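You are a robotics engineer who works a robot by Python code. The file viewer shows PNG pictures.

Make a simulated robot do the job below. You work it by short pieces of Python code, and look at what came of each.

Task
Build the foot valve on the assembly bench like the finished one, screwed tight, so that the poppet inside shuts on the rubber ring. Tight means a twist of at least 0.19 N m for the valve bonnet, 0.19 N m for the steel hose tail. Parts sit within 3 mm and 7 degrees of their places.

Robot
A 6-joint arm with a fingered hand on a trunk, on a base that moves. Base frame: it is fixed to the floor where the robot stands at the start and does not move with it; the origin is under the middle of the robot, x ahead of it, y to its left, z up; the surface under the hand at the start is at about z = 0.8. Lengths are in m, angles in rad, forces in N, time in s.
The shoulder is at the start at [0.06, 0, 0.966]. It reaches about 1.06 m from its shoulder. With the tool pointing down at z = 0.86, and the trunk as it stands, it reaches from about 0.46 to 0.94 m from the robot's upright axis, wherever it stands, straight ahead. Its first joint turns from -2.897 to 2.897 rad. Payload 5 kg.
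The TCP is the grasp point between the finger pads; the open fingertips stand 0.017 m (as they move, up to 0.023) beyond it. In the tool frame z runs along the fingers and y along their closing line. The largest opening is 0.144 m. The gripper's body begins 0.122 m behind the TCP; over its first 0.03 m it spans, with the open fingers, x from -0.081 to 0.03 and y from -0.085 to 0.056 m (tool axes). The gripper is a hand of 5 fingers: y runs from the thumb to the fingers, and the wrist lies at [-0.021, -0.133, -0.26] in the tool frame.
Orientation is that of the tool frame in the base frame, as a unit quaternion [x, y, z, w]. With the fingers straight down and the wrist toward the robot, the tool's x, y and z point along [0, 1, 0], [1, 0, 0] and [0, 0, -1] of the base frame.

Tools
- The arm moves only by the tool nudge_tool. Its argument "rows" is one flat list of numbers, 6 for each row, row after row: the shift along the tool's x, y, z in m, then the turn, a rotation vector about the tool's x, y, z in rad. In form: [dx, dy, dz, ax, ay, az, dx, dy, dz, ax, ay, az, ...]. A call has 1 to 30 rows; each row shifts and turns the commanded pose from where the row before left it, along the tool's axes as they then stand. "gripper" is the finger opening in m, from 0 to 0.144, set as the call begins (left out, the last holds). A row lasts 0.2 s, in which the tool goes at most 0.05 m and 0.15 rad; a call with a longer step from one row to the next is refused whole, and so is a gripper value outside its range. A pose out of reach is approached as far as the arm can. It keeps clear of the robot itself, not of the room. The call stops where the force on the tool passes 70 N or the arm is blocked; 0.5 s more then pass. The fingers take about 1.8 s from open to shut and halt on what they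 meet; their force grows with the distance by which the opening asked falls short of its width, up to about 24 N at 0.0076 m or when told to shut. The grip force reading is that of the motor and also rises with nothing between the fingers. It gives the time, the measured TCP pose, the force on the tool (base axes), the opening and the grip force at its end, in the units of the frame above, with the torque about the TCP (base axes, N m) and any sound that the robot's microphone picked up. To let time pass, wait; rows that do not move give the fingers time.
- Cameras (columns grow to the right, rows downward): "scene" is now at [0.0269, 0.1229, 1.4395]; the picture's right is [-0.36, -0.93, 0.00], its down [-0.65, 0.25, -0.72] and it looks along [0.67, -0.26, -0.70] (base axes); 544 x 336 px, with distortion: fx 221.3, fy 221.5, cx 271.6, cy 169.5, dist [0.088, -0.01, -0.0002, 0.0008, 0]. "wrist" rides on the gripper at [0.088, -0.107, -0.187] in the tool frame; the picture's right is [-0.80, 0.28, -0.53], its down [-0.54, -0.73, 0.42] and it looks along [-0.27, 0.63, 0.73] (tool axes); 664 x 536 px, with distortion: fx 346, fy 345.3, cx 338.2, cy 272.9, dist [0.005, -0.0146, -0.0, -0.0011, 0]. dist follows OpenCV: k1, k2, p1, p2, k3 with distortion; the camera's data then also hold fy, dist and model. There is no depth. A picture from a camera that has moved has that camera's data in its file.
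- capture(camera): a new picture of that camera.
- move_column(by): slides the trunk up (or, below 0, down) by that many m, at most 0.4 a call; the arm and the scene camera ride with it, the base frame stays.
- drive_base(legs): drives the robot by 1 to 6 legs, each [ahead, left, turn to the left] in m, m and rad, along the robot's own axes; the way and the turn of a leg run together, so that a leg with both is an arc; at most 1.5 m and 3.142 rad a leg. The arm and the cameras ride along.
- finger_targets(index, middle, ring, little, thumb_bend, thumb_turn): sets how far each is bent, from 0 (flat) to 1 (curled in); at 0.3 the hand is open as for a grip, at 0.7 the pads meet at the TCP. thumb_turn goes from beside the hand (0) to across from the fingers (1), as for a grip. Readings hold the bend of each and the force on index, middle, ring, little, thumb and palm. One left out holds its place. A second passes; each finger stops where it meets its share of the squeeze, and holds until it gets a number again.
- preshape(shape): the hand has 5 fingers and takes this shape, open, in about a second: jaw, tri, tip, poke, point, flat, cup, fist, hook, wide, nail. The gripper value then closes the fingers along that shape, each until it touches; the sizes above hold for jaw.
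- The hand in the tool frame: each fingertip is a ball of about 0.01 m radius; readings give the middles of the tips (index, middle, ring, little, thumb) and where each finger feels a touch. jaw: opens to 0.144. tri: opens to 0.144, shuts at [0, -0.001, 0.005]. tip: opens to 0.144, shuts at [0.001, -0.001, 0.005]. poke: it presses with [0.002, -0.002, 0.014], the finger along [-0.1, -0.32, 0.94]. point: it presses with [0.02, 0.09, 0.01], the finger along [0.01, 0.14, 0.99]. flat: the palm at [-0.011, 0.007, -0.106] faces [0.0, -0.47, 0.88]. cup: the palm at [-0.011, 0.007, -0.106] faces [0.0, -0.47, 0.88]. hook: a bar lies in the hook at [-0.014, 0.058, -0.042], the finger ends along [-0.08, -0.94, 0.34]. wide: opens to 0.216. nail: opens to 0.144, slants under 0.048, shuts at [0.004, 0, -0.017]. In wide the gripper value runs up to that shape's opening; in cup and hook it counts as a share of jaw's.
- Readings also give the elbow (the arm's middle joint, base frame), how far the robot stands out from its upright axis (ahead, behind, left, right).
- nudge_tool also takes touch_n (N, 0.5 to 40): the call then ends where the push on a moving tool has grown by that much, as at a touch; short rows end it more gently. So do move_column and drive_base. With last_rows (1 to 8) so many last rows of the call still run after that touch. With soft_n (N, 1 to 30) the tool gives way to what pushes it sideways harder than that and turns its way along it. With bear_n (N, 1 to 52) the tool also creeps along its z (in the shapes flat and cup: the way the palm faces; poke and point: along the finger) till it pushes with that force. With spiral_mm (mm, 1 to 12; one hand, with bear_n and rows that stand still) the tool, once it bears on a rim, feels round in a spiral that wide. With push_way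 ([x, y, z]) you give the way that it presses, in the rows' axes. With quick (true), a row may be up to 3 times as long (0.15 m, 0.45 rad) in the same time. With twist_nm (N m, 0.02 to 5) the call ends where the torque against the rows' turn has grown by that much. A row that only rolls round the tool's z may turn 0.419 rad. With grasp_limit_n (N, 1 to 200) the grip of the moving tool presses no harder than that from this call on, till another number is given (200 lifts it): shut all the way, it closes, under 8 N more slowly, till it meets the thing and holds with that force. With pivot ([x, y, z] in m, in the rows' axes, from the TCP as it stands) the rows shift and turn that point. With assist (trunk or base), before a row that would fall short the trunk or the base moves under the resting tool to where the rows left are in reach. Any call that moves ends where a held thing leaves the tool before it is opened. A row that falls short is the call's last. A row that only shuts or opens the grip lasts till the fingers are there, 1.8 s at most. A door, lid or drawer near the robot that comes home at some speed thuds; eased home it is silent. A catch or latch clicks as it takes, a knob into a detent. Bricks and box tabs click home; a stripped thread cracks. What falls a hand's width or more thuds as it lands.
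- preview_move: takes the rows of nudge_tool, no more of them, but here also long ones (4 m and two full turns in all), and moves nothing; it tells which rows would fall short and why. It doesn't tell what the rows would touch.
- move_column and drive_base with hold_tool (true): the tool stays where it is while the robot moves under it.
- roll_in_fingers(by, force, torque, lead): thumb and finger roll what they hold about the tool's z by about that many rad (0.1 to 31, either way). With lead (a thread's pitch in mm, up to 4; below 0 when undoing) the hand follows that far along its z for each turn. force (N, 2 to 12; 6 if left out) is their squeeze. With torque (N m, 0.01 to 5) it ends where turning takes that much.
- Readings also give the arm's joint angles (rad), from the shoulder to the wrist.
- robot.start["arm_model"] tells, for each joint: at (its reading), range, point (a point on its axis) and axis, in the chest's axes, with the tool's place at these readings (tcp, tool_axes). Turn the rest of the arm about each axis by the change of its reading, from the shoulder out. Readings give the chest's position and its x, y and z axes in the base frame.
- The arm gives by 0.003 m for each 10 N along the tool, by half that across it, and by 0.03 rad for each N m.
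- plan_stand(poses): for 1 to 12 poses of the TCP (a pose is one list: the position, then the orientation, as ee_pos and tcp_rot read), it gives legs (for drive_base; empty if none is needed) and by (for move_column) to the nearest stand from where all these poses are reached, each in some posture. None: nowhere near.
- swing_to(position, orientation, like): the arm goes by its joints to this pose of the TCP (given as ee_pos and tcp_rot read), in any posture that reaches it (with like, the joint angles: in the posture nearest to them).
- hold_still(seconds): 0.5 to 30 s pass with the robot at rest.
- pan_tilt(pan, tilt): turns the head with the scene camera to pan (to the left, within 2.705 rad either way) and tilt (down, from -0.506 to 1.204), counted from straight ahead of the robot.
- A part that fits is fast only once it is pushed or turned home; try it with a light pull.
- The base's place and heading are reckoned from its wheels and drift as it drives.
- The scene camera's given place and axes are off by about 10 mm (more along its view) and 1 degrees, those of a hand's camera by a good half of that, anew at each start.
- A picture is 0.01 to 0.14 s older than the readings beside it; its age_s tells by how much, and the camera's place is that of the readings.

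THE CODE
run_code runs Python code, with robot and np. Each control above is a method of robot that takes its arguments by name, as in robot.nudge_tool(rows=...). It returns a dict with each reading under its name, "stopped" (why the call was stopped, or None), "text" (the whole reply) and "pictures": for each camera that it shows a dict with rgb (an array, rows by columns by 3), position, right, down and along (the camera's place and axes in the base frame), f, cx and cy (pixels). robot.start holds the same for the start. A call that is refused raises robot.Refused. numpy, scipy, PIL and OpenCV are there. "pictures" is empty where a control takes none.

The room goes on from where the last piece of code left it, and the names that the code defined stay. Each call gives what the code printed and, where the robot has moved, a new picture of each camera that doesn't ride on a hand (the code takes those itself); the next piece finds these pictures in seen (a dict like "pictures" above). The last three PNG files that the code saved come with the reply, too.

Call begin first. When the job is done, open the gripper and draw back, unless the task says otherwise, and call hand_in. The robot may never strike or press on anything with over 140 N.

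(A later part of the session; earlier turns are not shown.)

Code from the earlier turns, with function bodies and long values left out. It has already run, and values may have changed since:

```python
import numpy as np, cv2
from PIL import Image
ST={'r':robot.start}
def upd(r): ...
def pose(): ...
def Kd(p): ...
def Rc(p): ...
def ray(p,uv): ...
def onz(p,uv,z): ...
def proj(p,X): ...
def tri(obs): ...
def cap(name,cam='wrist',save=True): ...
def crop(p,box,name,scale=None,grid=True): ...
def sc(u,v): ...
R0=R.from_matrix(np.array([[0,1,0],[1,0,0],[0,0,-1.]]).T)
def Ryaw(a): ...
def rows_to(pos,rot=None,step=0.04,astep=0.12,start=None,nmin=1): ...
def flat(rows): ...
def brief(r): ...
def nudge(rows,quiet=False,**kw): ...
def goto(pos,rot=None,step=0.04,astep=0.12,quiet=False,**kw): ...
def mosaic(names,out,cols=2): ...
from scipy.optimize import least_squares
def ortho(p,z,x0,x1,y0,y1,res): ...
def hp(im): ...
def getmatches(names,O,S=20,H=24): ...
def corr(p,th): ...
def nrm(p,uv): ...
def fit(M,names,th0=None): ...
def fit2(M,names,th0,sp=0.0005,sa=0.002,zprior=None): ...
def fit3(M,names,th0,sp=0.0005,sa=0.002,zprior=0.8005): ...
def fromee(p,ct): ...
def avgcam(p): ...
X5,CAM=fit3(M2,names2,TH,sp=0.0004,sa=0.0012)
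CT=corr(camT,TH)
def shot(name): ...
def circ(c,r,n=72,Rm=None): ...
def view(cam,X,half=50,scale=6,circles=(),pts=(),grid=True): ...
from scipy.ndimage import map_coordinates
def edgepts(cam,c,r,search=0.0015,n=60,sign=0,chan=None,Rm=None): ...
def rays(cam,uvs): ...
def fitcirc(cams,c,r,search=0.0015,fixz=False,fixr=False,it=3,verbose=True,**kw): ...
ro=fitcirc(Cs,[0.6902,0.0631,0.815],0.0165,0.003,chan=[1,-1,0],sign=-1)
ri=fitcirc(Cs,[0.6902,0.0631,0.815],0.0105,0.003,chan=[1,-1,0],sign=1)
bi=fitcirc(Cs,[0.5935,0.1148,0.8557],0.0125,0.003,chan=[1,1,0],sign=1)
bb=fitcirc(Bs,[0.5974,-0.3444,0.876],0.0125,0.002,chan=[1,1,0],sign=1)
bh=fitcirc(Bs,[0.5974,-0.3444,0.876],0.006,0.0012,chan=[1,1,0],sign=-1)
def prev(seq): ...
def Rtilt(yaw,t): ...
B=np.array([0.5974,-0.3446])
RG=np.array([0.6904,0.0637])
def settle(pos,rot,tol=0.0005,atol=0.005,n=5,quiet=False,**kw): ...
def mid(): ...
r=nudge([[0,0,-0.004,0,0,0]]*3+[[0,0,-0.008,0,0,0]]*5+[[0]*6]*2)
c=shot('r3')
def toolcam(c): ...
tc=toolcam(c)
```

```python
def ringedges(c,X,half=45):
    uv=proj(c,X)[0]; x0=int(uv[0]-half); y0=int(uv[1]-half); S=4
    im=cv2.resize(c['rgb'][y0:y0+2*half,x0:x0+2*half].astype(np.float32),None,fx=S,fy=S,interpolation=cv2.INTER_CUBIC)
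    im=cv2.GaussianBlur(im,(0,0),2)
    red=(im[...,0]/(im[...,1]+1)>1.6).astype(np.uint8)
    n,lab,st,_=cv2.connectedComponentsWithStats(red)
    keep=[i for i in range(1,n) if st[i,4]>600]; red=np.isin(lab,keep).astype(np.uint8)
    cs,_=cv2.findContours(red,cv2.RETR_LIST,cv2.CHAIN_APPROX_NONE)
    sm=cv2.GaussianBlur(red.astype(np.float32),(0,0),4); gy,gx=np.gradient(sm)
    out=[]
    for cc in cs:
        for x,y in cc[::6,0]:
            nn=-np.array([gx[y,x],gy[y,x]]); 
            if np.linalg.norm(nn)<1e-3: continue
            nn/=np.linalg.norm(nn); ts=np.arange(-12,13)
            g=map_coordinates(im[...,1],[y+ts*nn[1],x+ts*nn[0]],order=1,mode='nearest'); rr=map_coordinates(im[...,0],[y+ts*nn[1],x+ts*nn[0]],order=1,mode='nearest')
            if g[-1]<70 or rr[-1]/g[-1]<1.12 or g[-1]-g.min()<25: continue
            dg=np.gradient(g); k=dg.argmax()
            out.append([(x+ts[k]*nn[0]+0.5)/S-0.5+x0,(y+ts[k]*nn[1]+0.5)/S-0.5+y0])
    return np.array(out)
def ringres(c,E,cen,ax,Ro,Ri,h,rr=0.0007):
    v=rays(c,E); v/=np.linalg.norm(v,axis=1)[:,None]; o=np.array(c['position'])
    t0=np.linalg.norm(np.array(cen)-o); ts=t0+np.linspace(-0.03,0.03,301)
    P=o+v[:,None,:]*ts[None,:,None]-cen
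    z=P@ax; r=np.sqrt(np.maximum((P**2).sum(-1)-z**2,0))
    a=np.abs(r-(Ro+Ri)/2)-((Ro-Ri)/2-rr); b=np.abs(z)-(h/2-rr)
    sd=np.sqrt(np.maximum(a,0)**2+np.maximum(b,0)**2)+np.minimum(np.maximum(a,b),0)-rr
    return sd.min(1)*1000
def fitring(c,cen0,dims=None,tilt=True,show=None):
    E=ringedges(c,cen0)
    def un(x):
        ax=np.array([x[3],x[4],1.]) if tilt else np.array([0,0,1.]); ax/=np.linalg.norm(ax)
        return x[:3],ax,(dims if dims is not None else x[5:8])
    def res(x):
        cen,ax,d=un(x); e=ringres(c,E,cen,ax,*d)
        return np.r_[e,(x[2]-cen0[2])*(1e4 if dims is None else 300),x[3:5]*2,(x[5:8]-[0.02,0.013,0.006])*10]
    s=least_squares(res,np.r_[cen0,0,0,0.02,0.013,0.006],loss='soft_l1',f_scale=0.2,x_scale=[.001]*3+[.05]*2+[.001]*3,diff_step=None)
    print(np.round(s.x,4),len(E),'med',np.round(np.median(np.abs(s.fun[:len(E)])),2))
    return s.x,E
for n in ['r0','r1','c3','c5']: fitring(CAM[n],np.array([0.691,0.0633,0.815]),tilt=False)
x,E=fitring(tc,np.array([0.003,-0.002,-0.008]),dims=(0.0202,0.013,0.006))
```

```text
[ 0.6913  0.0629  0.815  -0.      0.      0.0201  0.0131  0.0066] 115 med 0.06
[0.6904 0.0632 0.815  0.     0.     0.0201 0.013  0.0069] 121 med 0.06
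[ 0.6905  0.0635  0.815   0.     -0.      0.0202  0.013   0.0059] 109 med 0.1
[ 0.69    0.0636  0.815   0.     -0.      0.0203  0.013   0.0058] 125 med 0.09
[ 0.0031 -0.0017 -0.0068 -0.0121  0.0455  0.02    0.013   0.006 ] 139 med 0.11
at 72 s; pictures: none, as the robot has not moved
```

```python
goto([0.68,0.06,0.99],R0,step=0.025)
RB=Ryaw(-0.5)
goto([0.60,-0.345,0.99],RB,step=0.03)
hold=np.array([0.0031,-0.0017,-0.0068])
def tcp_for(P,rot,h): return np.array(P,float)-rot.apply(h)
goto(tcp_for([*B,0.93],RB,hold),RB,step=0.02)
settle(tcp_for([*B,0.925],RB,hold),RB,tol=0.001,n=3)
c=shot('r4'); tc=toolcam(c)
x,E=fitring(tc,hold,dims=(0.0202,0.013,0.006))
fitcirc([c],bb[:3],bb[3],0.0015,fixz=True,fixr=True,chan=[1,1,0],sign=1)
Image.fromarray(view(c,[*B,0.895],70,7,[bb,bh,[*B,0.881,0.0238]])).save('m.png')
print(ST['r']['joint angles'])
```

```text
t 73.6 pos [0.6836, 0.0605, 0.9484] q [0.705, 0.709, 0.001, 0.002] F [-0.4, -0.9, -0.2] T [-0.01, 0.0, 0.0] w 0.017 gf 0.1 ff [0.1, 0.0, 0.0, 0.0, 0.1, 0.0] stop: stopped in row 6: the held thing left the tool; the commanded pose is now the measured one
t 78.1 pos [0.601, -0.3447, 0.9895] q [0.86, 0.51, 0.0, -0.001] F [-0.8, 0.6, 0.0] T [-0.03, -0.03, -0.01] w 0.0 gf 4.6 ff [0.0, 0.0, 0.0, 0.0, 0.1, 0.0] stop: None
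t 79.4 pos [0.5956, -0.3486, 0.9231] q [0.86, 0.511, 0.0, -0.001] F [0.7, 0.0, -0.6] T [0.02, -0.02, 0.0] w 0.0 gf 5.1 ff [0.0, 0.0, 0.0, 0.0, 0.1, 0.0] stop: None
t 81.4 pos [0.598, -0.3483, 0.9202] q [0.861, 0.509, 0.0, -0.002] F [0.2, -0.6, 0.5] T [0.0, -0.02, 0.02] w 0.0 gf 4.8 ff [0.1, 0.0, 0.0, 0.0, 0.0, 0.1] stop: None
  err mm [ 0.6 -0.2  2. ] ang [-0.0034 -0.002   0.003 ] iters 2
Traceback (most recent call last):
  File "code26", line 38, in fitring
    s=least_squares(res,np.r_[cen0,0,0,0.02,0.013,0.006],loss='soft_l1',f_scale=0.2,x_scale=[.001]*3+[.05]*2+[.001]*3,diff_step=None)
  File "code26", line 36, in res
    cen,ax,d=un(x); e=ringres(c,E,cen,ax,*d)
                      ~~~~~~~^^^^^^^^^^^^^^^
  File "code26", line 23, in ringres
    v=rays(c,E); v/=np.linalg.norm(v,axis=1)[:,None]; o=np.array(c['position'])
  File "code16", line 18, in rays
    K,d=Kd(cam); n=cv2.undistortPoints(np.array(uvs,float).reshape(-1,1,2),K,d)[:,0]
                   ~~~~~~~~~~~~~~~~~~~^^^^^^^^^^^^^^^^^^^^^^^^^^^^^^^^^^^^^^^^^
cv2.error: OpenCV(4.12.0) /io/opencv/modules/calib3d/src/undistort.dispatch.cpp:347: error: (-215:Assertion failed) CV_IS_MAT(_src) && CV_IS_MAT(_dst) && (_src->rows == 1 || _src->cols == 1) && (_dst->rows == 1 || _dst->cols == 1) && _src->cols + _src->rows - 1 == _dst->rows + _dst->cols - 1 && (CV_MAT_TYPE(_src->type) == CV_32FC2 || CV_MAT_TYPE(_src->type) == CV_64FC2) && (CV_MAT_TYPE(_dst->type) == CV_32FC2 || CV_MAT_TYPE(_dst->type) == CV_64FC2) in function 'cvUndistortPointsInternal'
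at 81 s; pictures: scene
```

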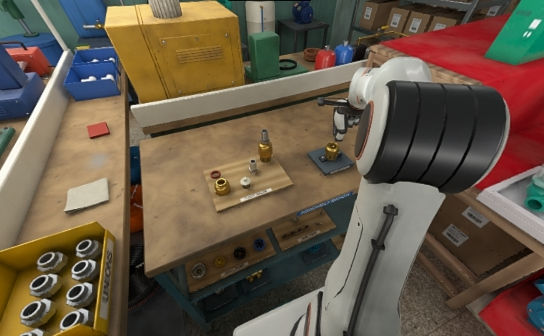

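```python
class Stop(Exception): pass
def nudge(rows,quiet=False,ok=False,**kw):
    r=upd(robot.nudge_tool(rows=flat(rows),**kw))
    if not quiet or r['stopped']: brief(r)
    snd=[l for l in r['text'].split('\n') if 'sound' in l.lower() or 'heard' in l.lower()]
    if snd: print(snd)
    if r['stopped'] and not ok and not any(k in kw for k in ('touch_n','twist_nm','spiral_mm')): raise Stop(r['stopped'])
    if r['stopped'] and 'left the tool' in r['stopped']: raise Stop(r['stopped'])
    return r
goto([0.60,-0.345,1.0],RB,gripper=0.06)
r=upd(robot.preshape(shape='tip'))
goto([0.66,0.08,1.0],R0)
c1=shot('r5')
goto([0.68,0.10,0.92],R0,gripper=0.055)
nudge([[0]*6]*2); print(ST['r']['fingertips'])
c2=shot('r6')
mosaic(['r5','r6'],'m')
```

```text
t 82.4 pos [0.6004, -0.3447, 0.9995] q [0.861, 0.509, 0.0, -0.002] F [-0.1, 0.3, -0.4] T [0.03, 0.04, -0.04] w 0.0593 gf 0.2 ff [0.1, 0.0, 0.0, 0.0, 0.0, 0.0] stop: None
t 86.8 pos [0.657, 0.083, 0.999] q [0.704, 0.71, -0.001, 0.005] F [-0.4, -1.1, 0.2] T [-0.01, -0.05, 0.02] w 0.144 gf 0.0 ff [0.1, 0.0, 0.0, 0.0, 0.1, 0.1] stop: None
t 88.0 pos [0.6808, 0.0985, 0.9218] q [0.708, 0.707, 0.0, -0.005] F [0.2, -0.6, 0.1] T [-0.01, 0.0, 0.03] w 0.0747 gf 0.0 ff [0.1, 0.0, 0.1, 0.1, 0.1, 0.0] stop: None
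t 88.8 pos [0.6804, 0.0983, 0.9216] q [0.708, 0.707, 0.0, -0.005] F [0.2, 0.7, -0.2] T [-0.01, 0.01, 0.01] w 0.0544 gf 0.1 ff [0.1, 0.0, 0.1, 0.1, 0.0, 0.1] stop: None
[[0.0, 0.0384, 0.0055], [-0.0121, -0.0049, -0.0666], [-0.0349, -0.0092, -0.0773], [-0.0516, -0.012, -0.0873], [0.0, -0.0393, 0.0035]]
at 89 s; pictures: scene, m.png
```

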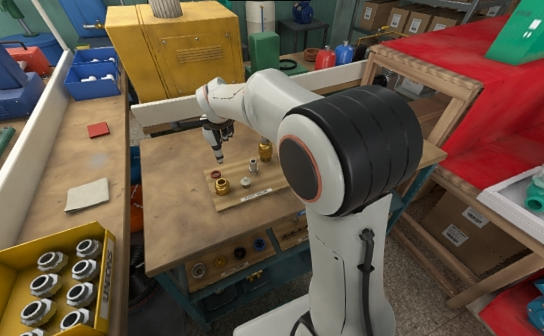

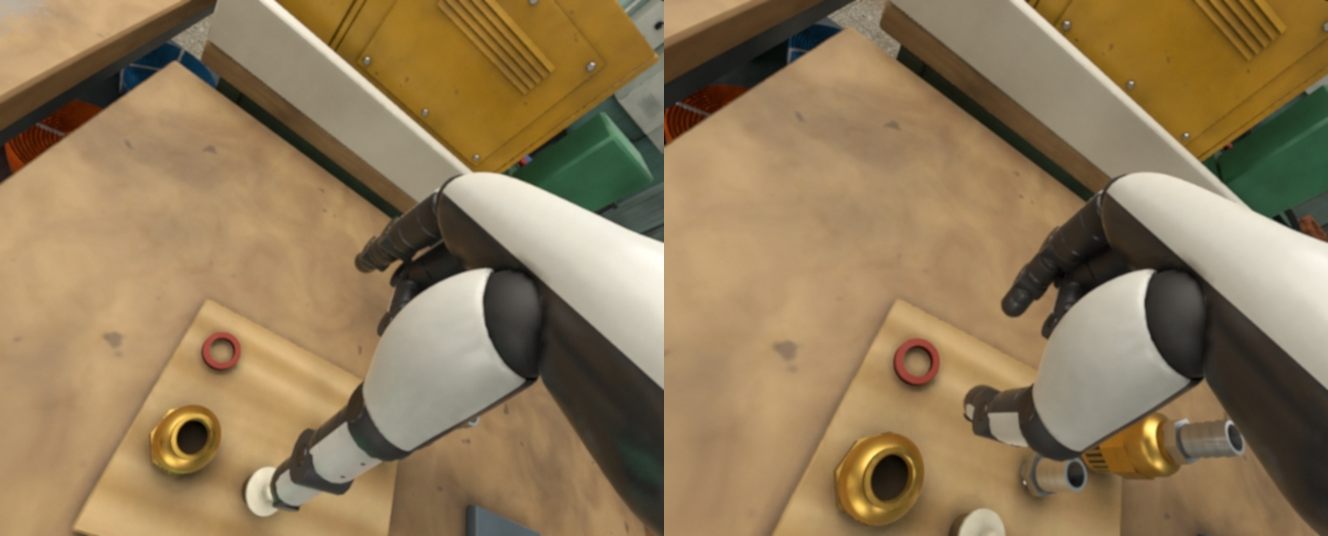

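```python
P=onz(CAM['r6'],(252.5,361),0.815); print(P)
x1,_=fitring(CAM['r5'],P,tilt=False); x2,_=fitring(CAM['r6'],P,tilt=False)
RG=(x1[:2]+x2[:2])/2
print('bonnet now',fitcirc([CAM['r5'],CAM['r6']],bi[:3],bi[3],0.002,fixz=True,chan=[1,1,0],sign=1))
RR=Ryaw(-0.8)
goto([*RG,0.90],RR,gripper=0.055)
settle(np.array([*RG,0.85]),RR,tol=0.001,n=2)
print(ST['r']['text'])
c=shot('r7'); Image.fromarray(c['rgb']).save('w.png')
x3,_=fitring(c,np.array([*RG,0.815]),tilt=False)
```

```text
[0.68111388 0.12435349 0.815     ]
[ 0.6815  0.1252  0.815  -0.     -0.      0.0205  0.0125  0.004 ] 112 med 0.17
[ 0.681   0.124   0.815   0.     -0.      0.0205  0.0127  0.0045] 117 med 0.12
[0.5931 0.1151 0.8573 0.0133] med 0.56 121
bonnet now [0.59306773 0.11505667 0.85732534 0.01331582]
t 90.8 pos [0.6813, 0.1247, 0.8988] q [0.927, 0.374, 0.003, 0.002] F [0.2, 1.3, -0.4] T [0.0, -0.03, 0.01] w 0.0543 gf 0.0 ff [0.0, 0.0, 0.1, 0.0, 0.0, 0.1] stop: None
t 92.7 pos [0.6824, 0.1242, 0.85] q [0.925, 0.379, -0.001, 0.002] F [-0.8, 0.4, 0.6] T [-0.03, 0.02, -0.02] w 0.0543 gf 0.2 ff [0.0, 0.1, 0.1, 0.0, 0.0, 0.1] stop: None
  err mm [ 1.1 -0.4  0. ] ang [ 0.0045 -0.0003 -0.0069] iters 1
clock: 92.7
ee_pos: [0.6824, 0.1242, 0.85]
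tcp_rot: [0.925, 0.379, -0.001, 0.002]
contact_force: [-0.8, 0.4, 0.6]
mean force: [0.21, 0.26, -0.1]
wrist_torque: [-0.03, 0.02, -0.02]
grip_width: 0.0543
gripper_force: 0.2
shape: tip
bend: [0.54, 0.93, 0.95, 0.96, 0.54, 1.0]
finger forces: [0.0, 0.1, 0.1, 0.0, 0.0, 0.1]
fingertips: [[0.0, 0.0384, 0.0055], [-0.0121, -0.0049, -0.0666], [-0.0349, -0.0092, -0.0773], [-0.0516, -0.012, -0.0873], [0.0002, -0.0383, 0.0034]]
joint angles: [-0.379, 0.4, 0.0, 1.679, -1.059, 1.098, 1.302]
elbow: [0.2243, 0.066, 1.2741]
joints allow a turn about the tool's z of: [1.571, -0.698]
trunk travel left (down, up): [-0.375, 0.215]
robot x, y, heading: [0.0029, 0.0037, 0.003]
stands out: [0.743, 0.319, 0.319, 0.319]
chest position: [0.0002, 0.0023, 0.9659]
chest axes: [[1.0, 0.0, -0.0012], [0.0, 1.0, -0.0009], [0.0012, 0.0009, 1.0]]
head pan, tilt: [-0.37, 0.773]
[ 0.6814  0.1255  0.815   0.     -0.      0.0202  0.0129  0.0064] 136 med 0.08
at 93 s; pictures: scene, w.png
```

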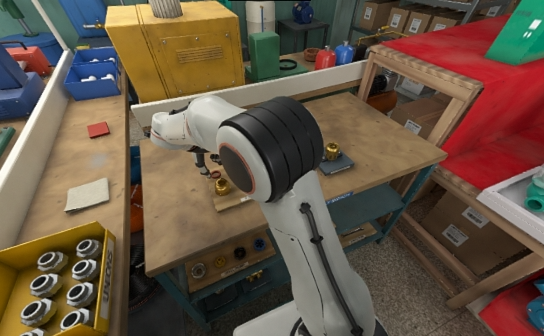

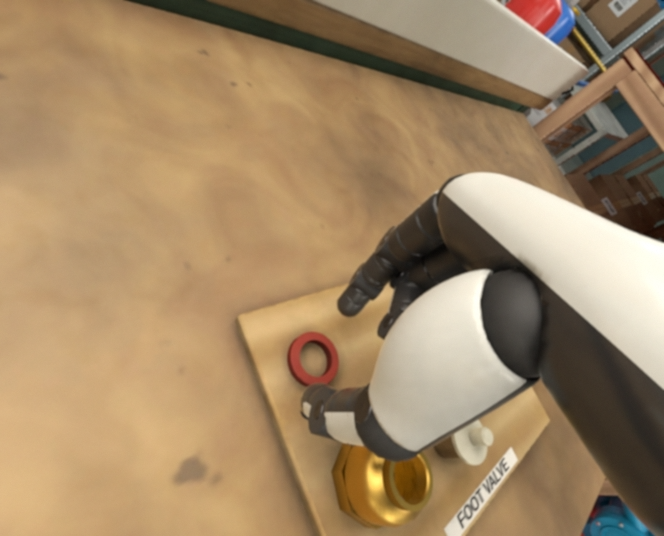

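```python
RG=np.array([0.6814,0.1251])
settle(np.array([*RG,0.833]),RR,tol=0.0008,n=3,touch_n=4,gripper=0.05)
r=nudge([[0,0,0.001,0,0,0]]*14,touch_n=2.5); print(r.get('touch'),r['fingertips'])
r=nudge([[0]*6]*6,gripper=0.0,grasp_limit_n=3,bear_n=3); print(r.get('touch'),r['fingertips'])
c=shot('r8'); ims=[view(toolcam(c),[0,0,0.01],50,6)]
fitring(toolcam(c),np.array([0,0,0.011]),dims=(0.0202,0.013,0.006))
r=nudge([[0,0,-0.002,0,0,0]]*3+[[0]*6]*2); print(r.get('touch'),r['fingertips'])
for i in range(3):
    c=shot('r9'); ims.append(view(toolcam(c),[0,0,0.01],50,6))
    fitring(toolcam(c),np.array([0,0,0.011]),dims=(0.0202,0.013,0.006))
    r=upd(robot.hold_still(seconds=3)); brief(r); print(r.get('touch'),r['fingertips'])
mosaic(ims,'m')
```

```text
t 94.0 pos [0.6821, 0.1254, 0.8332] q [0.926, 0.376, 0.001, -0.001] F [-0.5, 0.0, 0.2] T [0.02, -0.03, 0.0] w 0.0506 gf 0.1 ff [0.0, 0.0, 0.0, 0.0, 0.1, 0.0] stop: None
  err mm [0.7 0.3 0.2] ang [-0.0026  0.0011 -0.0006] iters 1
t 96.0 pos [0.6817, 0.1255, 0.829] q [0.927, 0.374, 0.002, -0.001] F [0.0, 0.1, 1.5] T [-0.02, -0.02, -0.01] w 0.0507 gf 0.0 ff [0.8, 0.0, 0.0, 0.1, 0.2, 0.0] stop: stopped in row 7: the force on the tool changed by as much as was asked; the commanded pose now lies on the row's line, as far along as the tool got
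[[0.0035, 0.0372, 0.0179], None, None, None, None] [[0.0006, 0.0351, 0.0063], [-0.0123, -0.0064, -0.0662], [-0.0364, -0.0093, -0.0778], [-0.0509, -0.0116, -0.0884], [0.0004, -0.036, 0.0034]]
t 98.7 pos [0.6817, 0.1256, 0.829] q [0.927, 0.375, 0.002, -0.001] F [-0.4, -0.7, 4.5] T [-0.05, -0.05, 0.0] w 0.0324 gf 3.5 ff [5.3, 0.0, 0.1, 0.0, 2.6, 0.0] stop: None
[[0.0025, 0.0211, 0.0142], None, None, None, [0.0004, -0.02, 0.0094]] [[0.0004, 0.0243, 0.0059], [-0.0117, -0.0055, -0.0749], [-0.0336, -0.0092, -0.0859], [-0.0504, -0.0106, -0.0944], [0.0004, -0.028, 0.0051]]
[-0.0004 -0.0046  0.0108  0.0404 -0.009   0.02    0.013   0.006 ] 100 med 0.11
t 100.0 pos [0.6815, 0.1263, 0.8345] q [0.927, 0.375, 0.001, -0.002] F [0.6, 0.4, 1.1] T [0.01, 0.02, -0.01] w 0.0297 gf 3.0 ff [0.1, 0.0, 0.0, 0.0, 0.2, 0.0] stop: stopped in row 5: the held thing left the tool; the commanded pose is now the measured one
Traceback (most recent call last):
  File "code30", line 8, in <module>
    r=nudge([[0,0,-0.002,0,0,0]]*3+[[0]*6]*2); print(r.get('touch'),r['fingertips'])
  File "code28", line 8, in nudge
    if r['stopped'] and not ok and not any(k in kw for k in ('touch_n','twist_nm','spiral_mm')): raise Stop(r['stopped'])
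                                                                                                 ^^^^^^^^^^^^^^^^^^^^^^^^
Stop: stopped in row 5: the held thing left the tool; the commanded pose is now the measured one
at 100 s; pictures: scene
```

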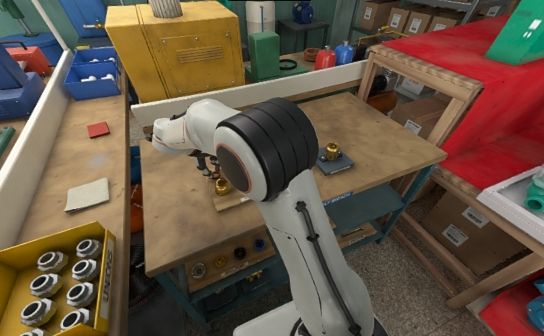

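```python
nudge([[0,0,-0.004,0,0,0]]*4+[[0]*6]*3,gripper=0.06)
c=shot('r10'); x3,_=fitring(c,np.array([*RG,0.815]),tilt=False); RG=x3[:2]
ims=[]
for n in ['r10','r7','r5','c5']:
    im,m,u,v=ortho(CAM[n],0.8118,0.64,0.78,0.07,0.21,0.0002)
    im=np.ascontiguousarray(im)
    for k in range(0,701,50):
        cv2.line(im,(k,0),(k,8),(0,255,255),1); cv2.putText(im,'%.2f'%(0.21-k*0.0002),(k-15,20),0,0.4,(0,255,255),1)
        cv2.line(im,(0,k),(8,k),(0,255,255),1); cv2.putText(im,'%.2f'%(0.78-k*0.0002),(10,k+4),0,0.4,(0,255,255),1)
    ims.append(im[:700,:700])
mosaic(ims,'m')
```

```text
t 102.5 pos [0.6826, 0.1258, 0.85] q [0.927, 0.375, 0.001, -0.002] F [0.0, 0.7, -0.5] T [-0.01, 0.0, 0.0] w 0.0604 gf 0.1 ff [0.0, 0.0, 0.0, 0.0, 0.1, 0.0] stop: None
[ 0.6777  0.1276  0.815  -0.      0.      0.0202  0.013   0.0065] 130 med 0.07
at 103 s; pictures: scene, m.png
```

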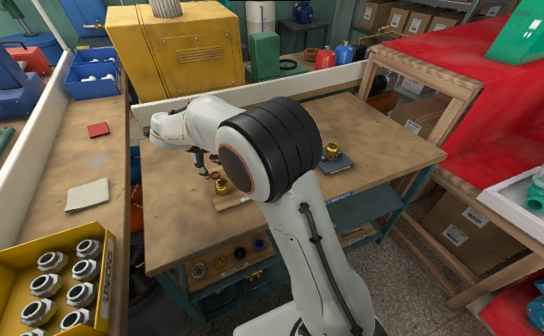

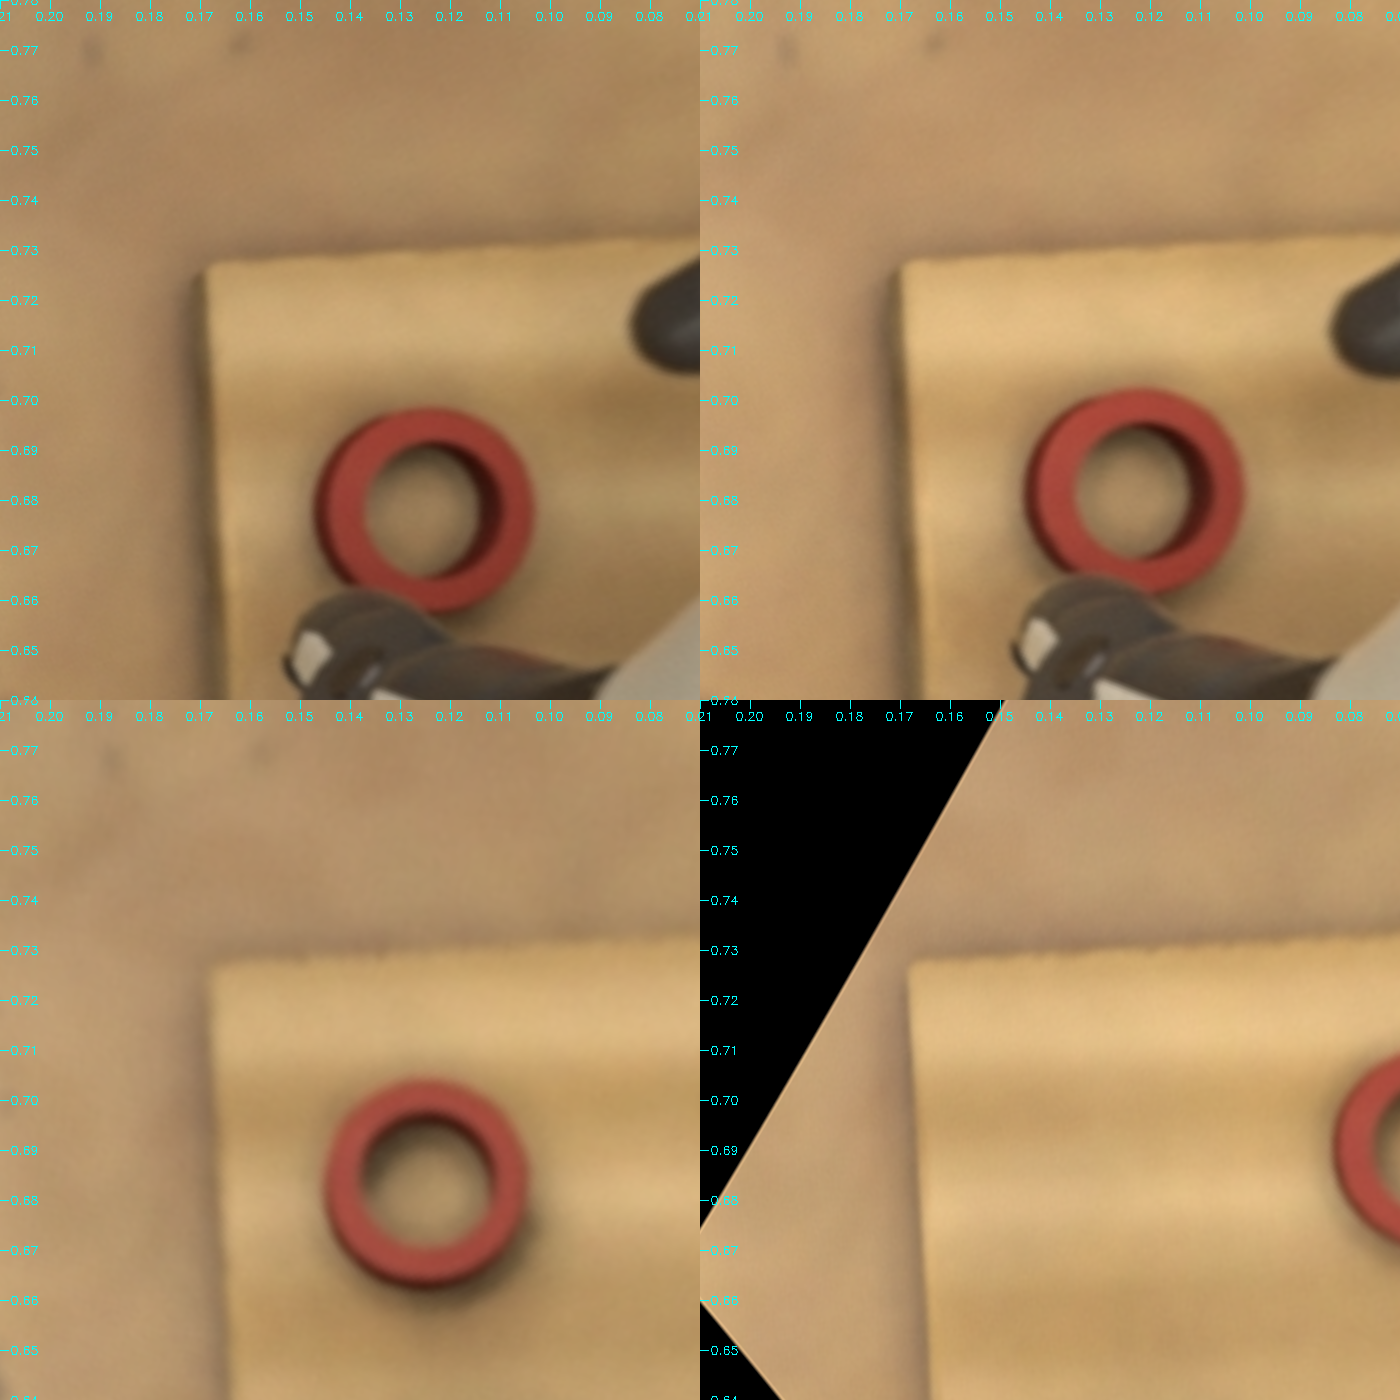

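```python
RR=Ryaw(-0.73)
COR=np.array([0.7275,0.1685]); e1=np.array([-0.998,-0.056]); e2=np.array([0.056,-0.998])
goto([*RG,0.88],RR)
r=upd(robot.preshape(shape='nail'))
nudge([[0]*6]*8,gripper=0.047); print(ST['r']['fingertips'])
hm=np.array([0.003,-0.001,0])
goto(tcp_for([*RG,0.825],RR,hm),RR,step=0.012)
settle(tcp_for([*RG,0.812],RR,hm),RR,tol=0.0008,n=3,touch_n=4)
r=nudge([[0,0,0.001,0,0,0]]*12,touch_n=2.5); print(r.get('touch'))
r=nudge([[0]*6]*6,gripper=0.0,grasp_limit_n=4,bear_n=2); print(r.get('touch'),r['fingertips'])
c=shot('r11'); x3,_=fitring(c,np.array([*RG,0.815]),tilt=False)
Image.fromarray(c['rgb']).save('w.png')
```

```text
t 103.3 pos [0.6788, 0.1269, 0.8783] q [0.913, 0.408, 0.0, 0.0] F [0.1, 1.1, 0.4] T [0.02, 0.02, 0.02] w 0.0604 gf 0.1 ff [0.0, 0.1, 0.0, 0.0, 0.0, 0.1] stop: None
t 107.5 pos [0.6784, 0.1273, 0.8783] q [0.913, 0.408, 0.001, 0.0] F [-0.7, -0.1, 0.2] T [-0.02, 0.02, 0.01] w 0.044 gf 0.1 ff [0.1, 0.0, 0.0, 0.0, 0.1, 0.1] stop: None
[[0.0025, 0.0321, -0.0162], [-0.0127, -0.0057, -0.0675], [-0.0353, -0.0101, -0.0791], [-0.0522, -0.0118, -0.0886], [0.0012, -0.0354, -0.0188]]
t 108.9 pos [0.6748, 0.124, 0.8268] q [0.913, 0.408, 0.0, 0.0] F [-0.1, -0.1, 0.2] T [0.03, -0.05, -0.01] w 0.0442 gf 0.0 ff [0.0, 0.1, 0.0, 0.1, 0.0, 0.0] stop: None
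t 111.7 pos [0.6763, 0.1238, 0.811] q [0.913, 0.408, -0.001, 0.0] F [0.5, 0.1, -0.6] T [0.02, 0.01, 0.02] w 0.0442 gf 0.2 ff [0.0, 0.0, 0.1, 0.0, 0.1, 0.0] stop: None
  err mm [-0.2 -0.8 -1. ] ang [ 0.0008 -0.0018  0.0003] iters 2
t 113.5 pos [0.6762, 0.1246, 0.8061] q [0.913, 0.408, -0.001, 0.001] F [-0.6, 0.7, 0.1] T [0.01, -0.01, -0.01] w 0.0451 gf 0.0 ff [0.6, 0.0, 0.0, 0.0, 0.1, 0.0] stop: stopped in row 7: the force on the tool changed by as much as was asked; the commanded pose now lies on the row's line, as far along as the tool got
[[0.0074, 0.0287, -0.0054], None, None, None, None]
t 116.4 pos [0.676, 0.1246, 0.8063] q [0.913, 0.408, 0.0, 0.0] F [0.8, -0.3, 0.7] T [-0.03, -0.01, 0.0] w 0.033 gf 4.4 ff [3.5, 0.1, 0.0, 0.0, 2.2, 0.1] stop: None
[[0.0044, 0.0191, -0.0119], None, None, None, [0.0028, -0.0203, -0.0131]] [[0.0028, 0.0263, -0.0164], [-0.0117, -0.0049, -0.0784], [-0.0362, -0.0086, -0.088], [-0.0521, -0.0085, -0.0962], [0.0031, -0.0273, -0.018]]
[0.6781 0.1285 0.815  0.     0.     0.0199 0.0131 0.0074] 110 med 0.07
at 116 s; pictures: scene, w.png
```

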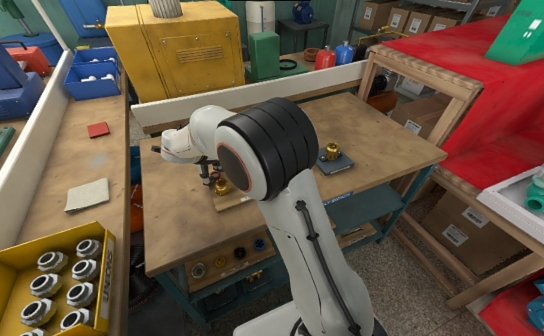

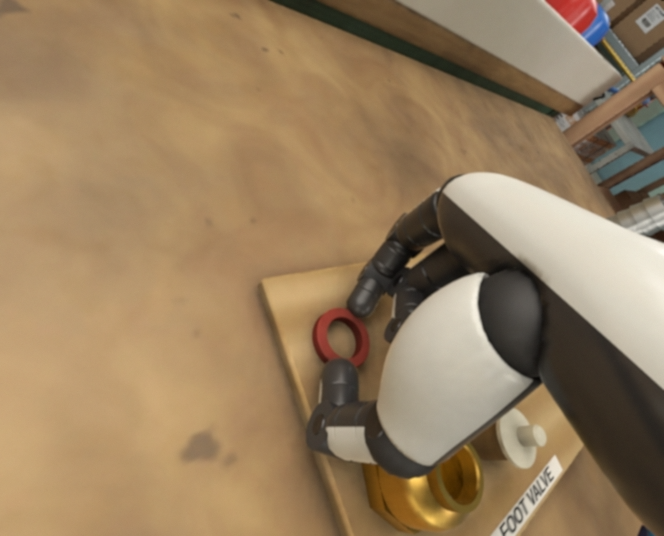

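```python
TG=COR+0.0125*(e1+e2); print(TG)
def shift(d,step=0.005,extra=2,**kw):
    p0,r0=pose(); d=np.array(d,float)
    return nudge(rows_to(p0+d,r0,step=step)+[[0]*6]*extra,**kw)
shift([0,0,0.002],extra=0)
d=TG-np.array([0.678,0.128])
shift([*(d*0.85),0],step=0.005); print(ST['r'].get('touch'))
c=shot('r12'); x3,_=fitring(c,np.array([*(TG-0.15*d),0.816]),tilt=False)
Image.fromarray(view(c,[*TG,0.815],70,6,[[*TG,0.818,0.0202]])).save('m.png')
```

```text
[0.715725 0.155325]
t 116.7 pos [0.6761, 0.1235, 0.8068] q [0.913, 0.408, -0.001, 0.0] F [-1.0, 0.4, -0.2] T [0.01, -0.02, 0.0] w 0.0325 gf 4.3 ff [2.2, 0.1, 0.0, 0.0, 2.2, 0.0] stop: None
t 118.8 pos [0.7078, 0.1477, 0.8083] q [0.913, 0.408, -0.001, 0.0] F [-0.7, -0.6, -0.3] T [0.0, -0.02, -0.01] w 0.0312 gf 4.0 ff [3.2, 0.0, 0.1, 0.0, 2.8, 0.0] stop: None
[[0.0023, 0.0172, -0.0117], None, None, None, [0.0014, -0.0198, -0.0108]]
[ 0.7091  0.1527  0.816   0.     -0.      0.02    0.013   0.007 ] 91 med 0.08
at 119 s; pictures: scene, m.png
```

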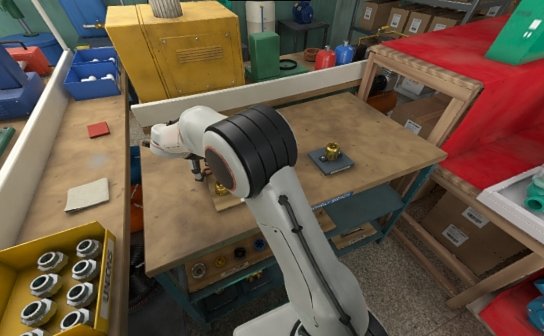

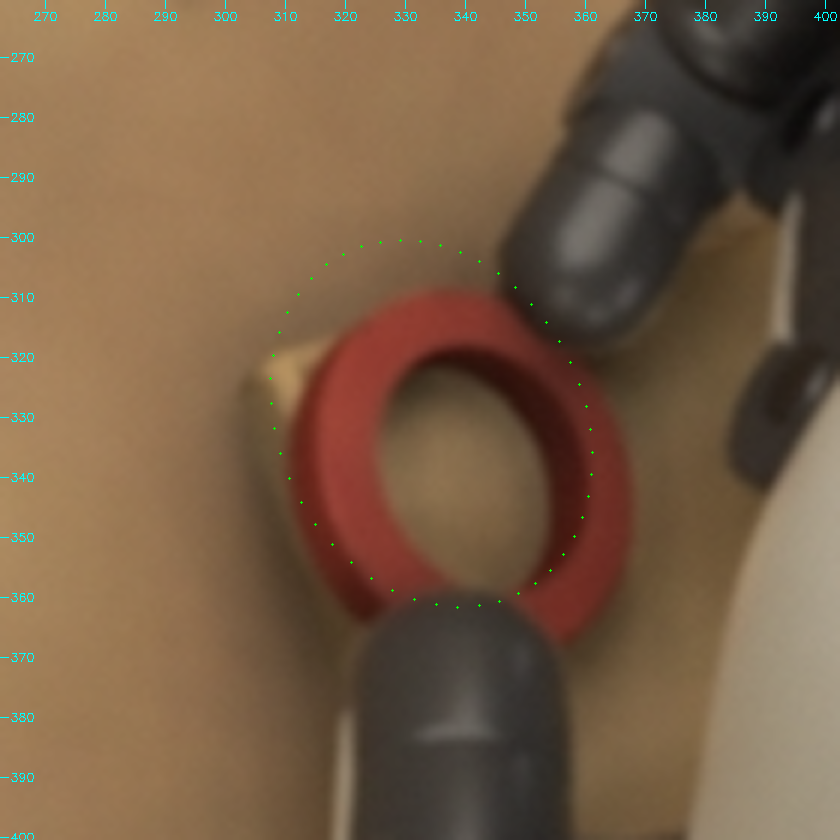

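```python
shift([0.0066,0.003,-0.001],step=0.003); print(ST['r'].get('touch'))
c=shot('r13'); x3,_=fitring(c,np.array([*TG,0.8153]),tilt=False)
ims=[view(c,[*TG,0.815],60,6,[[*TG,0.818,0.0202]],pts=[[*COR,0.8118]])]
u=np.array([(x3[:2]-COR)@e1,(x3[:2]-COR)@e2]); print(u)
if u.min()>0.0105 and u.max()<0.0145:
    nudge([[0]*6]*3,gripper=0.046)
    shift([0,0,0.04],step=0.008)
    c=shot('r14'); x3,_=fitring(c,np.array([*TG,0.815]),tilt=False)
    ims.append(view(c,[*TG,0.815],60,6,[[*TG,0.818,0.0202]],pts=[[*COR,0.8118]]))
mosaic(ims,'m')
```

```text
t 119.9 pos [0.7144, 0.1501, 0.8087] q [0.913, 0.408, -0.001, 0.0] F [-0.7, -0.6, 0.3] T [-0.03, -0.01, 0.03] w 0.0312 gf 4.3 ff [3.1, 0.1, 0.0, 0.0, 3.2, 0.1] stop: None
[[0.0032, 0.0181, -0.0108], None, None, None, [0.0017, -0.0218, -0.0106]]
[ 0.7154  0.1543  0.8153 -0.      0.      0.0201  0.013   0.0069] 95 med 0.09
[0.01283296 0.01351937]
t 121.7 pos [0.7145, 0.1501, 0.8085] q [0.913, 0.408, -0.001, 0.0] F [-0.4, 0.3, -0.5] T [0.0, 0.02, 0.0] w 0.0438 gf 0.0 ff [0.0, 0.0, 0.0, 0.1, 0.0, 0.1] stop: None
t 123.6 pos [0.714, 0.1502, 0.8462] q [0.913, 0.408, 0.0, 0.0] F [-0.9, -0.6, -0.1] T [0.03, -0.01, 0.03] w 0.0438 gf 0.1 ff [0.1, 0.0, 0.1, 0.0, 0.0, 0.0] stop: None
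[ 0.7162  0.1544  0.815   0.     -0.      0.0203  0.0129  0.0063] 133 med 0.11
at 124 s; pictures: scene, m.png
```

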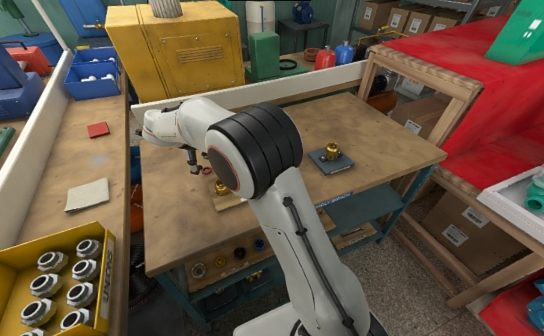

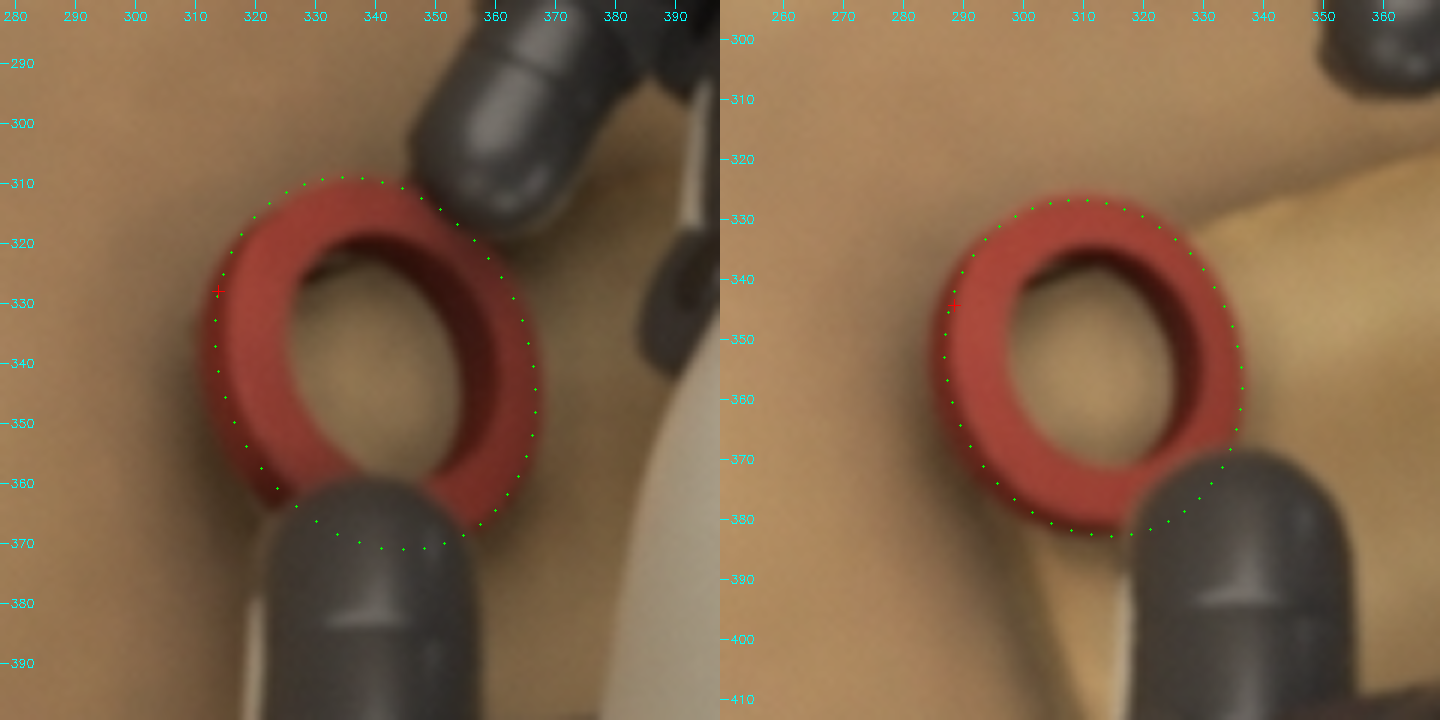

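```python
RG=np.array([0.7160,0.1544])
goto([*RG,0.88],RR)
r=upd(robot.preshape(shape='tip'))
nudge([[0]*6]*8,gripper=0.052); print(ST['r']['fingertips'])
hm=np.array([0.000,0.0,0])
goto(tcp_for([*RG,0.84],RR,hm),RR,step=0.012)
settle(tcp_for([*RG,0.833],RR,hm),RR,tol=0.0008,n=3,touch_n=3)
settle(tcp_for([*RG,0.8218],RR,hm),RR,tol=0.0007,n=3,touch_n=3)
c=shot('r15'); x3,_=fitring(toolcam(c),np.array([0,0,pose()[0][2]-0.815]),tilt=False)
Image.fromarray(view(c,[*RG,0.815],70,6,[[*RG,0.818,0.0202]])).save('m.png')
```

```text
t 124.3 pos [0.717, 0.1544, 0.8811] q [0.913, 0.408, -0.001, 0.0] F [0.0, -0.7, 0.4] T [0.01, 0.03, -0.02] w 0.0438 gf 0.1 ff [0.0, 0.0, 0.1, 0.0, 0.0, 0.0] stop: None
t 128.9 pos [0.7169, 0.1543, 0.881] q [0.913, 0.408, -0.001, 0.0] F [-0.7, 0.4, 0.1] T [0.02, 0.0, 0.0] w 0.0516 gf 0.1 ff [0.0, 0.1, 0.0, 0.0, 0.0, 0.0] stop: None
[[-0.0003, 0.0361, 0.0054], [-0.0115, -0.0044, -0.0667], [-0.0352, -0.0103, -0.0788], [-0.0511, -0.012, -0.0864], [0.0004, -0.0369, 0.0039]]
t 130.3 pos [0.7145, 0.1552, 0.8388] q [0.913, 0.408, -0.001, 0.0] F [0.2, -0.2, 0.3] T [0.04, 0.03, -0.04] w 0.0516 gf 0.0 ff [0.0, 0.0, 0.1, 0.0, 0.0, 0.1] stop: None
t 132.7 pos [0.714, 0.1557, 0.8313] q [0.913, 0.408, 0.005, 0.001] F [0.0, -0.5, -0.1] T [0.0, 0.01, -0.01] w 0.0516 gf 0.1 ff [0.1, 0.0, 0.1, 0.0, 0.0, 0.1] stop: None
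  err mm [-2.   1.3 -1.7] ang [-0.0023  0.0099  0.0003] iters 2
t 135.2 pos [0.7162, 0.154, 0.8214] q [0.913, 0.408, 0.001, -0.002] F [0.7, 0.0, 0.5] T [0.0, 0.03, -0.04] w 0.0516 gf 0.1 ff [0.0, 0.0, 0.0, 0.0, 0.0, 0.1] stop: None
  err mm [ 0.2 -0.4 -0.4] ang [-0.0045  0.0002  0.0003] iters 2
[-0.0005  0.0005  0.0064 -0.      0.      0.0202  0.0131  0.0069] 94 med 0.08
at 135 s; pictures: scene, m.png
```

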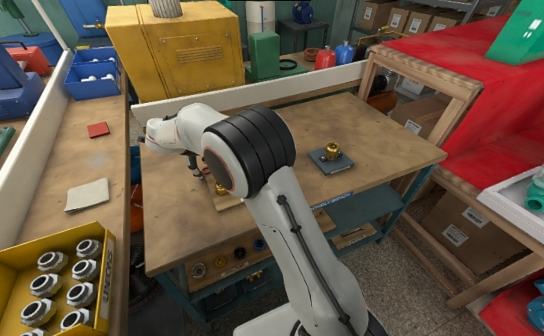

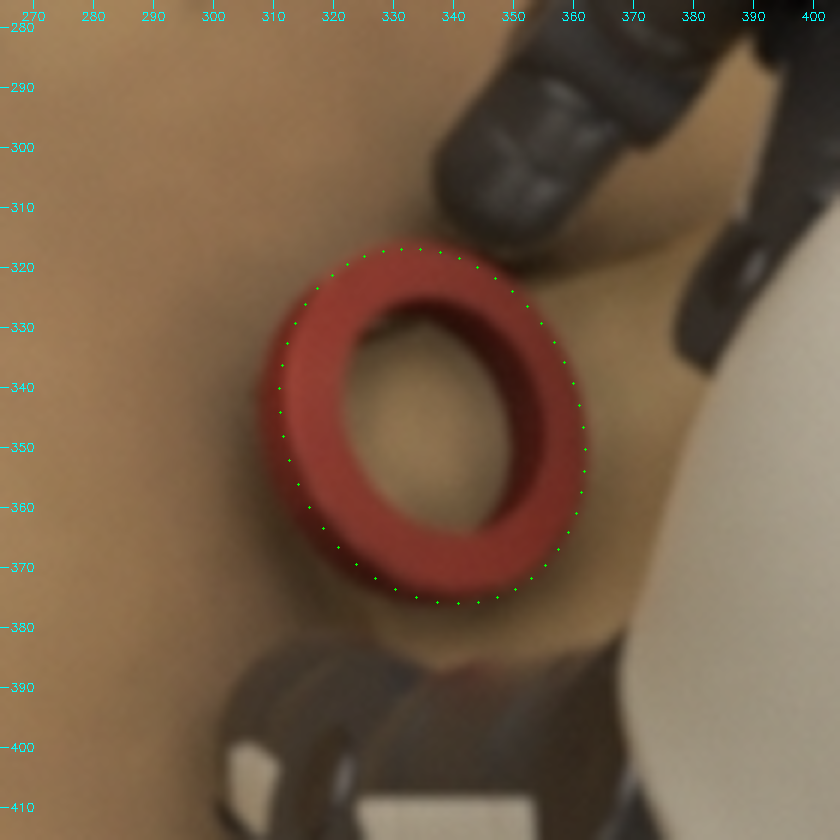

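```python
r=nudge([[0]*6]*6,gripper=0.0,grasp_limit_n=4); print(r.get('touch'),r['fingertips'])
DIM=(0.0202,0.013,0.0067)
c=shot('r16'); ims=[view(toolcam(c),[0,0,0.006],50,6)]
fitring(toolcam(c),np.array([0,0,0.0064]),dims=DIM)
r=nudge([[0,0,-0.002,0,0,0]]*3+[[0]*6]*2); print(r.get('touch'),r['fingertips'])
for i in range(3):
    c=shot('r17'); ims.append(view(toolcam(c),[0,0,0.006],50,6))
    fitring(toolcam(c),np.array([0,0,0.0064]),dims=DIM)
    r=upd(robot.hold_still(seconds=4)); brief(r); print(r.get('touch'),r['fingertips'])
mosaic(ims,'m')
```

```text
t 137.3 pos [0.7167, 0.1542, 0.8219] q [0.913, 0.408, 0.001, -0.002] F [2.2, 0.3, 1.9] T [0.03, -0.02, -0.03] w 0.0353 gf 4.2 ff [4.3, 0.0, 0.0, 0.1, 3.2, 0.0] stop: None
[[-0.0033, 0.022, 0.0085], None, None, None, [-0.0019, -0.0204, 0.0075]] [[0.0014, 0.0278, 0.0062], [-0.0113, -0.0047, -0.0771], [-0.0346, -0.0076, -0.0875], [-0.0515, -0.0093, -0.0961], [-0.0003, -0.028, 0.0036]]
[-0.0005 -0.0001  0.0053  0.0264 -0.0218  0.02    0.013   0.006 ] 98 med 0.06
t 138.4 pos [0.7157, 0.1552, 0.827] q [0.913, 0.408, 0.001, -0.003] F [-0.1, -0.6, 0.2] T [0.02, 0.0, -0.01] w 0.0344 gf 3.2 ff [2.4, 0.0, 0.0, 0.0, 2.5, 0.1] stop: None
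[[0.0, 0.0198, 0.0062], None, None, None, [-0.0005, -0.019, 0.004]] [[-0.0001, 0.0276, 0.0056], [-0.0116, -0.0055, -0.0769], [-0.036, -0.0088, -0.0872], [-0.0514, -0.01, -0.0944], [-0.0003, -0.028, 0.0036]]
[-0.0006 -0.0006  0.0054  0.0208  0.0035  0.02    0.013   0.006 ] 82 med 0.07
t 142.4 pos [0.7157, 0.1553, 0.827] q [0.913, 0.408, 0.001, -0.003] F [0.4, 0.8, 0.0] T [0.0, 0.0, 0.01] w 0.0344 gf 3.2 ff [2.5, 0.0, 0.1, 0.1, 2.6, 0.1] stop: None
[[-0.0001, 0.0201, 0.0063], None, None, None, [-0.0002, -0.0195, 0.0043]] [[-0.0012, 0.0276, 0.0059], [-0.0116, -0.0055, -0.0769], [-0.036, -0.0088, -0.0872], [-0.0514, -0.01, -0.0944], [-0.0003, -0.028, 0.0036]]
[-0.0007 -0.0005  0.0056  0.0195  0.0082  0.02    0.013   0.006 ] 76 med 0.06
t 146.4 pos [0.7157, 0.1553, 0.827] q [0.913, 0.408, 0.001, -0.003] F [-0.3, 0.2, 0.1] T [0.0, -0.02, 0.03] w 0.0357 gf 3.3 ff [2.6, 0.0, 0.0, 0.0, 2.6, 0.0] stop: None
[[0.0002, 0.0203, 0.0053], None, None, None, [-0.0007, -0.0185, 0.0041]] [[0.0005, 0.0282, 0.0055], [-0.0119, -0.0056, -0.0764], [-0.0347, -0.0093, -0.0862], [-0.0514, -0.01, -0.0944], [-0.0016, -0.028, 0.0041]]
[-0.0014  0.0002  0.0055  0.0099  0.0033  0.02    0.013   0.006 ] 85 med 0.09
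t 150.4 pos [0.7157, 0.1553, 0.827] q [0.913, 0.408, 0.001, -0.003] F [-0.2, 0.8, 0.1] T [0.01, -0.03, 0.01] w 0.0373 gf 3.4 ff [2.5, 0.0, 0.0, 0.0, 2.5, 0.0] stop: None
[[0.0003, 0.02, 0.0048], None, None, None, [0.0005, -0.0174, 0.0042]] [[0.0005, 0.0282, 0.0055], [-0.0119, -0.0056, -0.0764], [-0.0347, -0.0093, -0.0862], [-0.0514, -0.01, -0.0944], [0.0, -0.0284, 0.0036]]
at 150 s; pictures: scene, m.png
```

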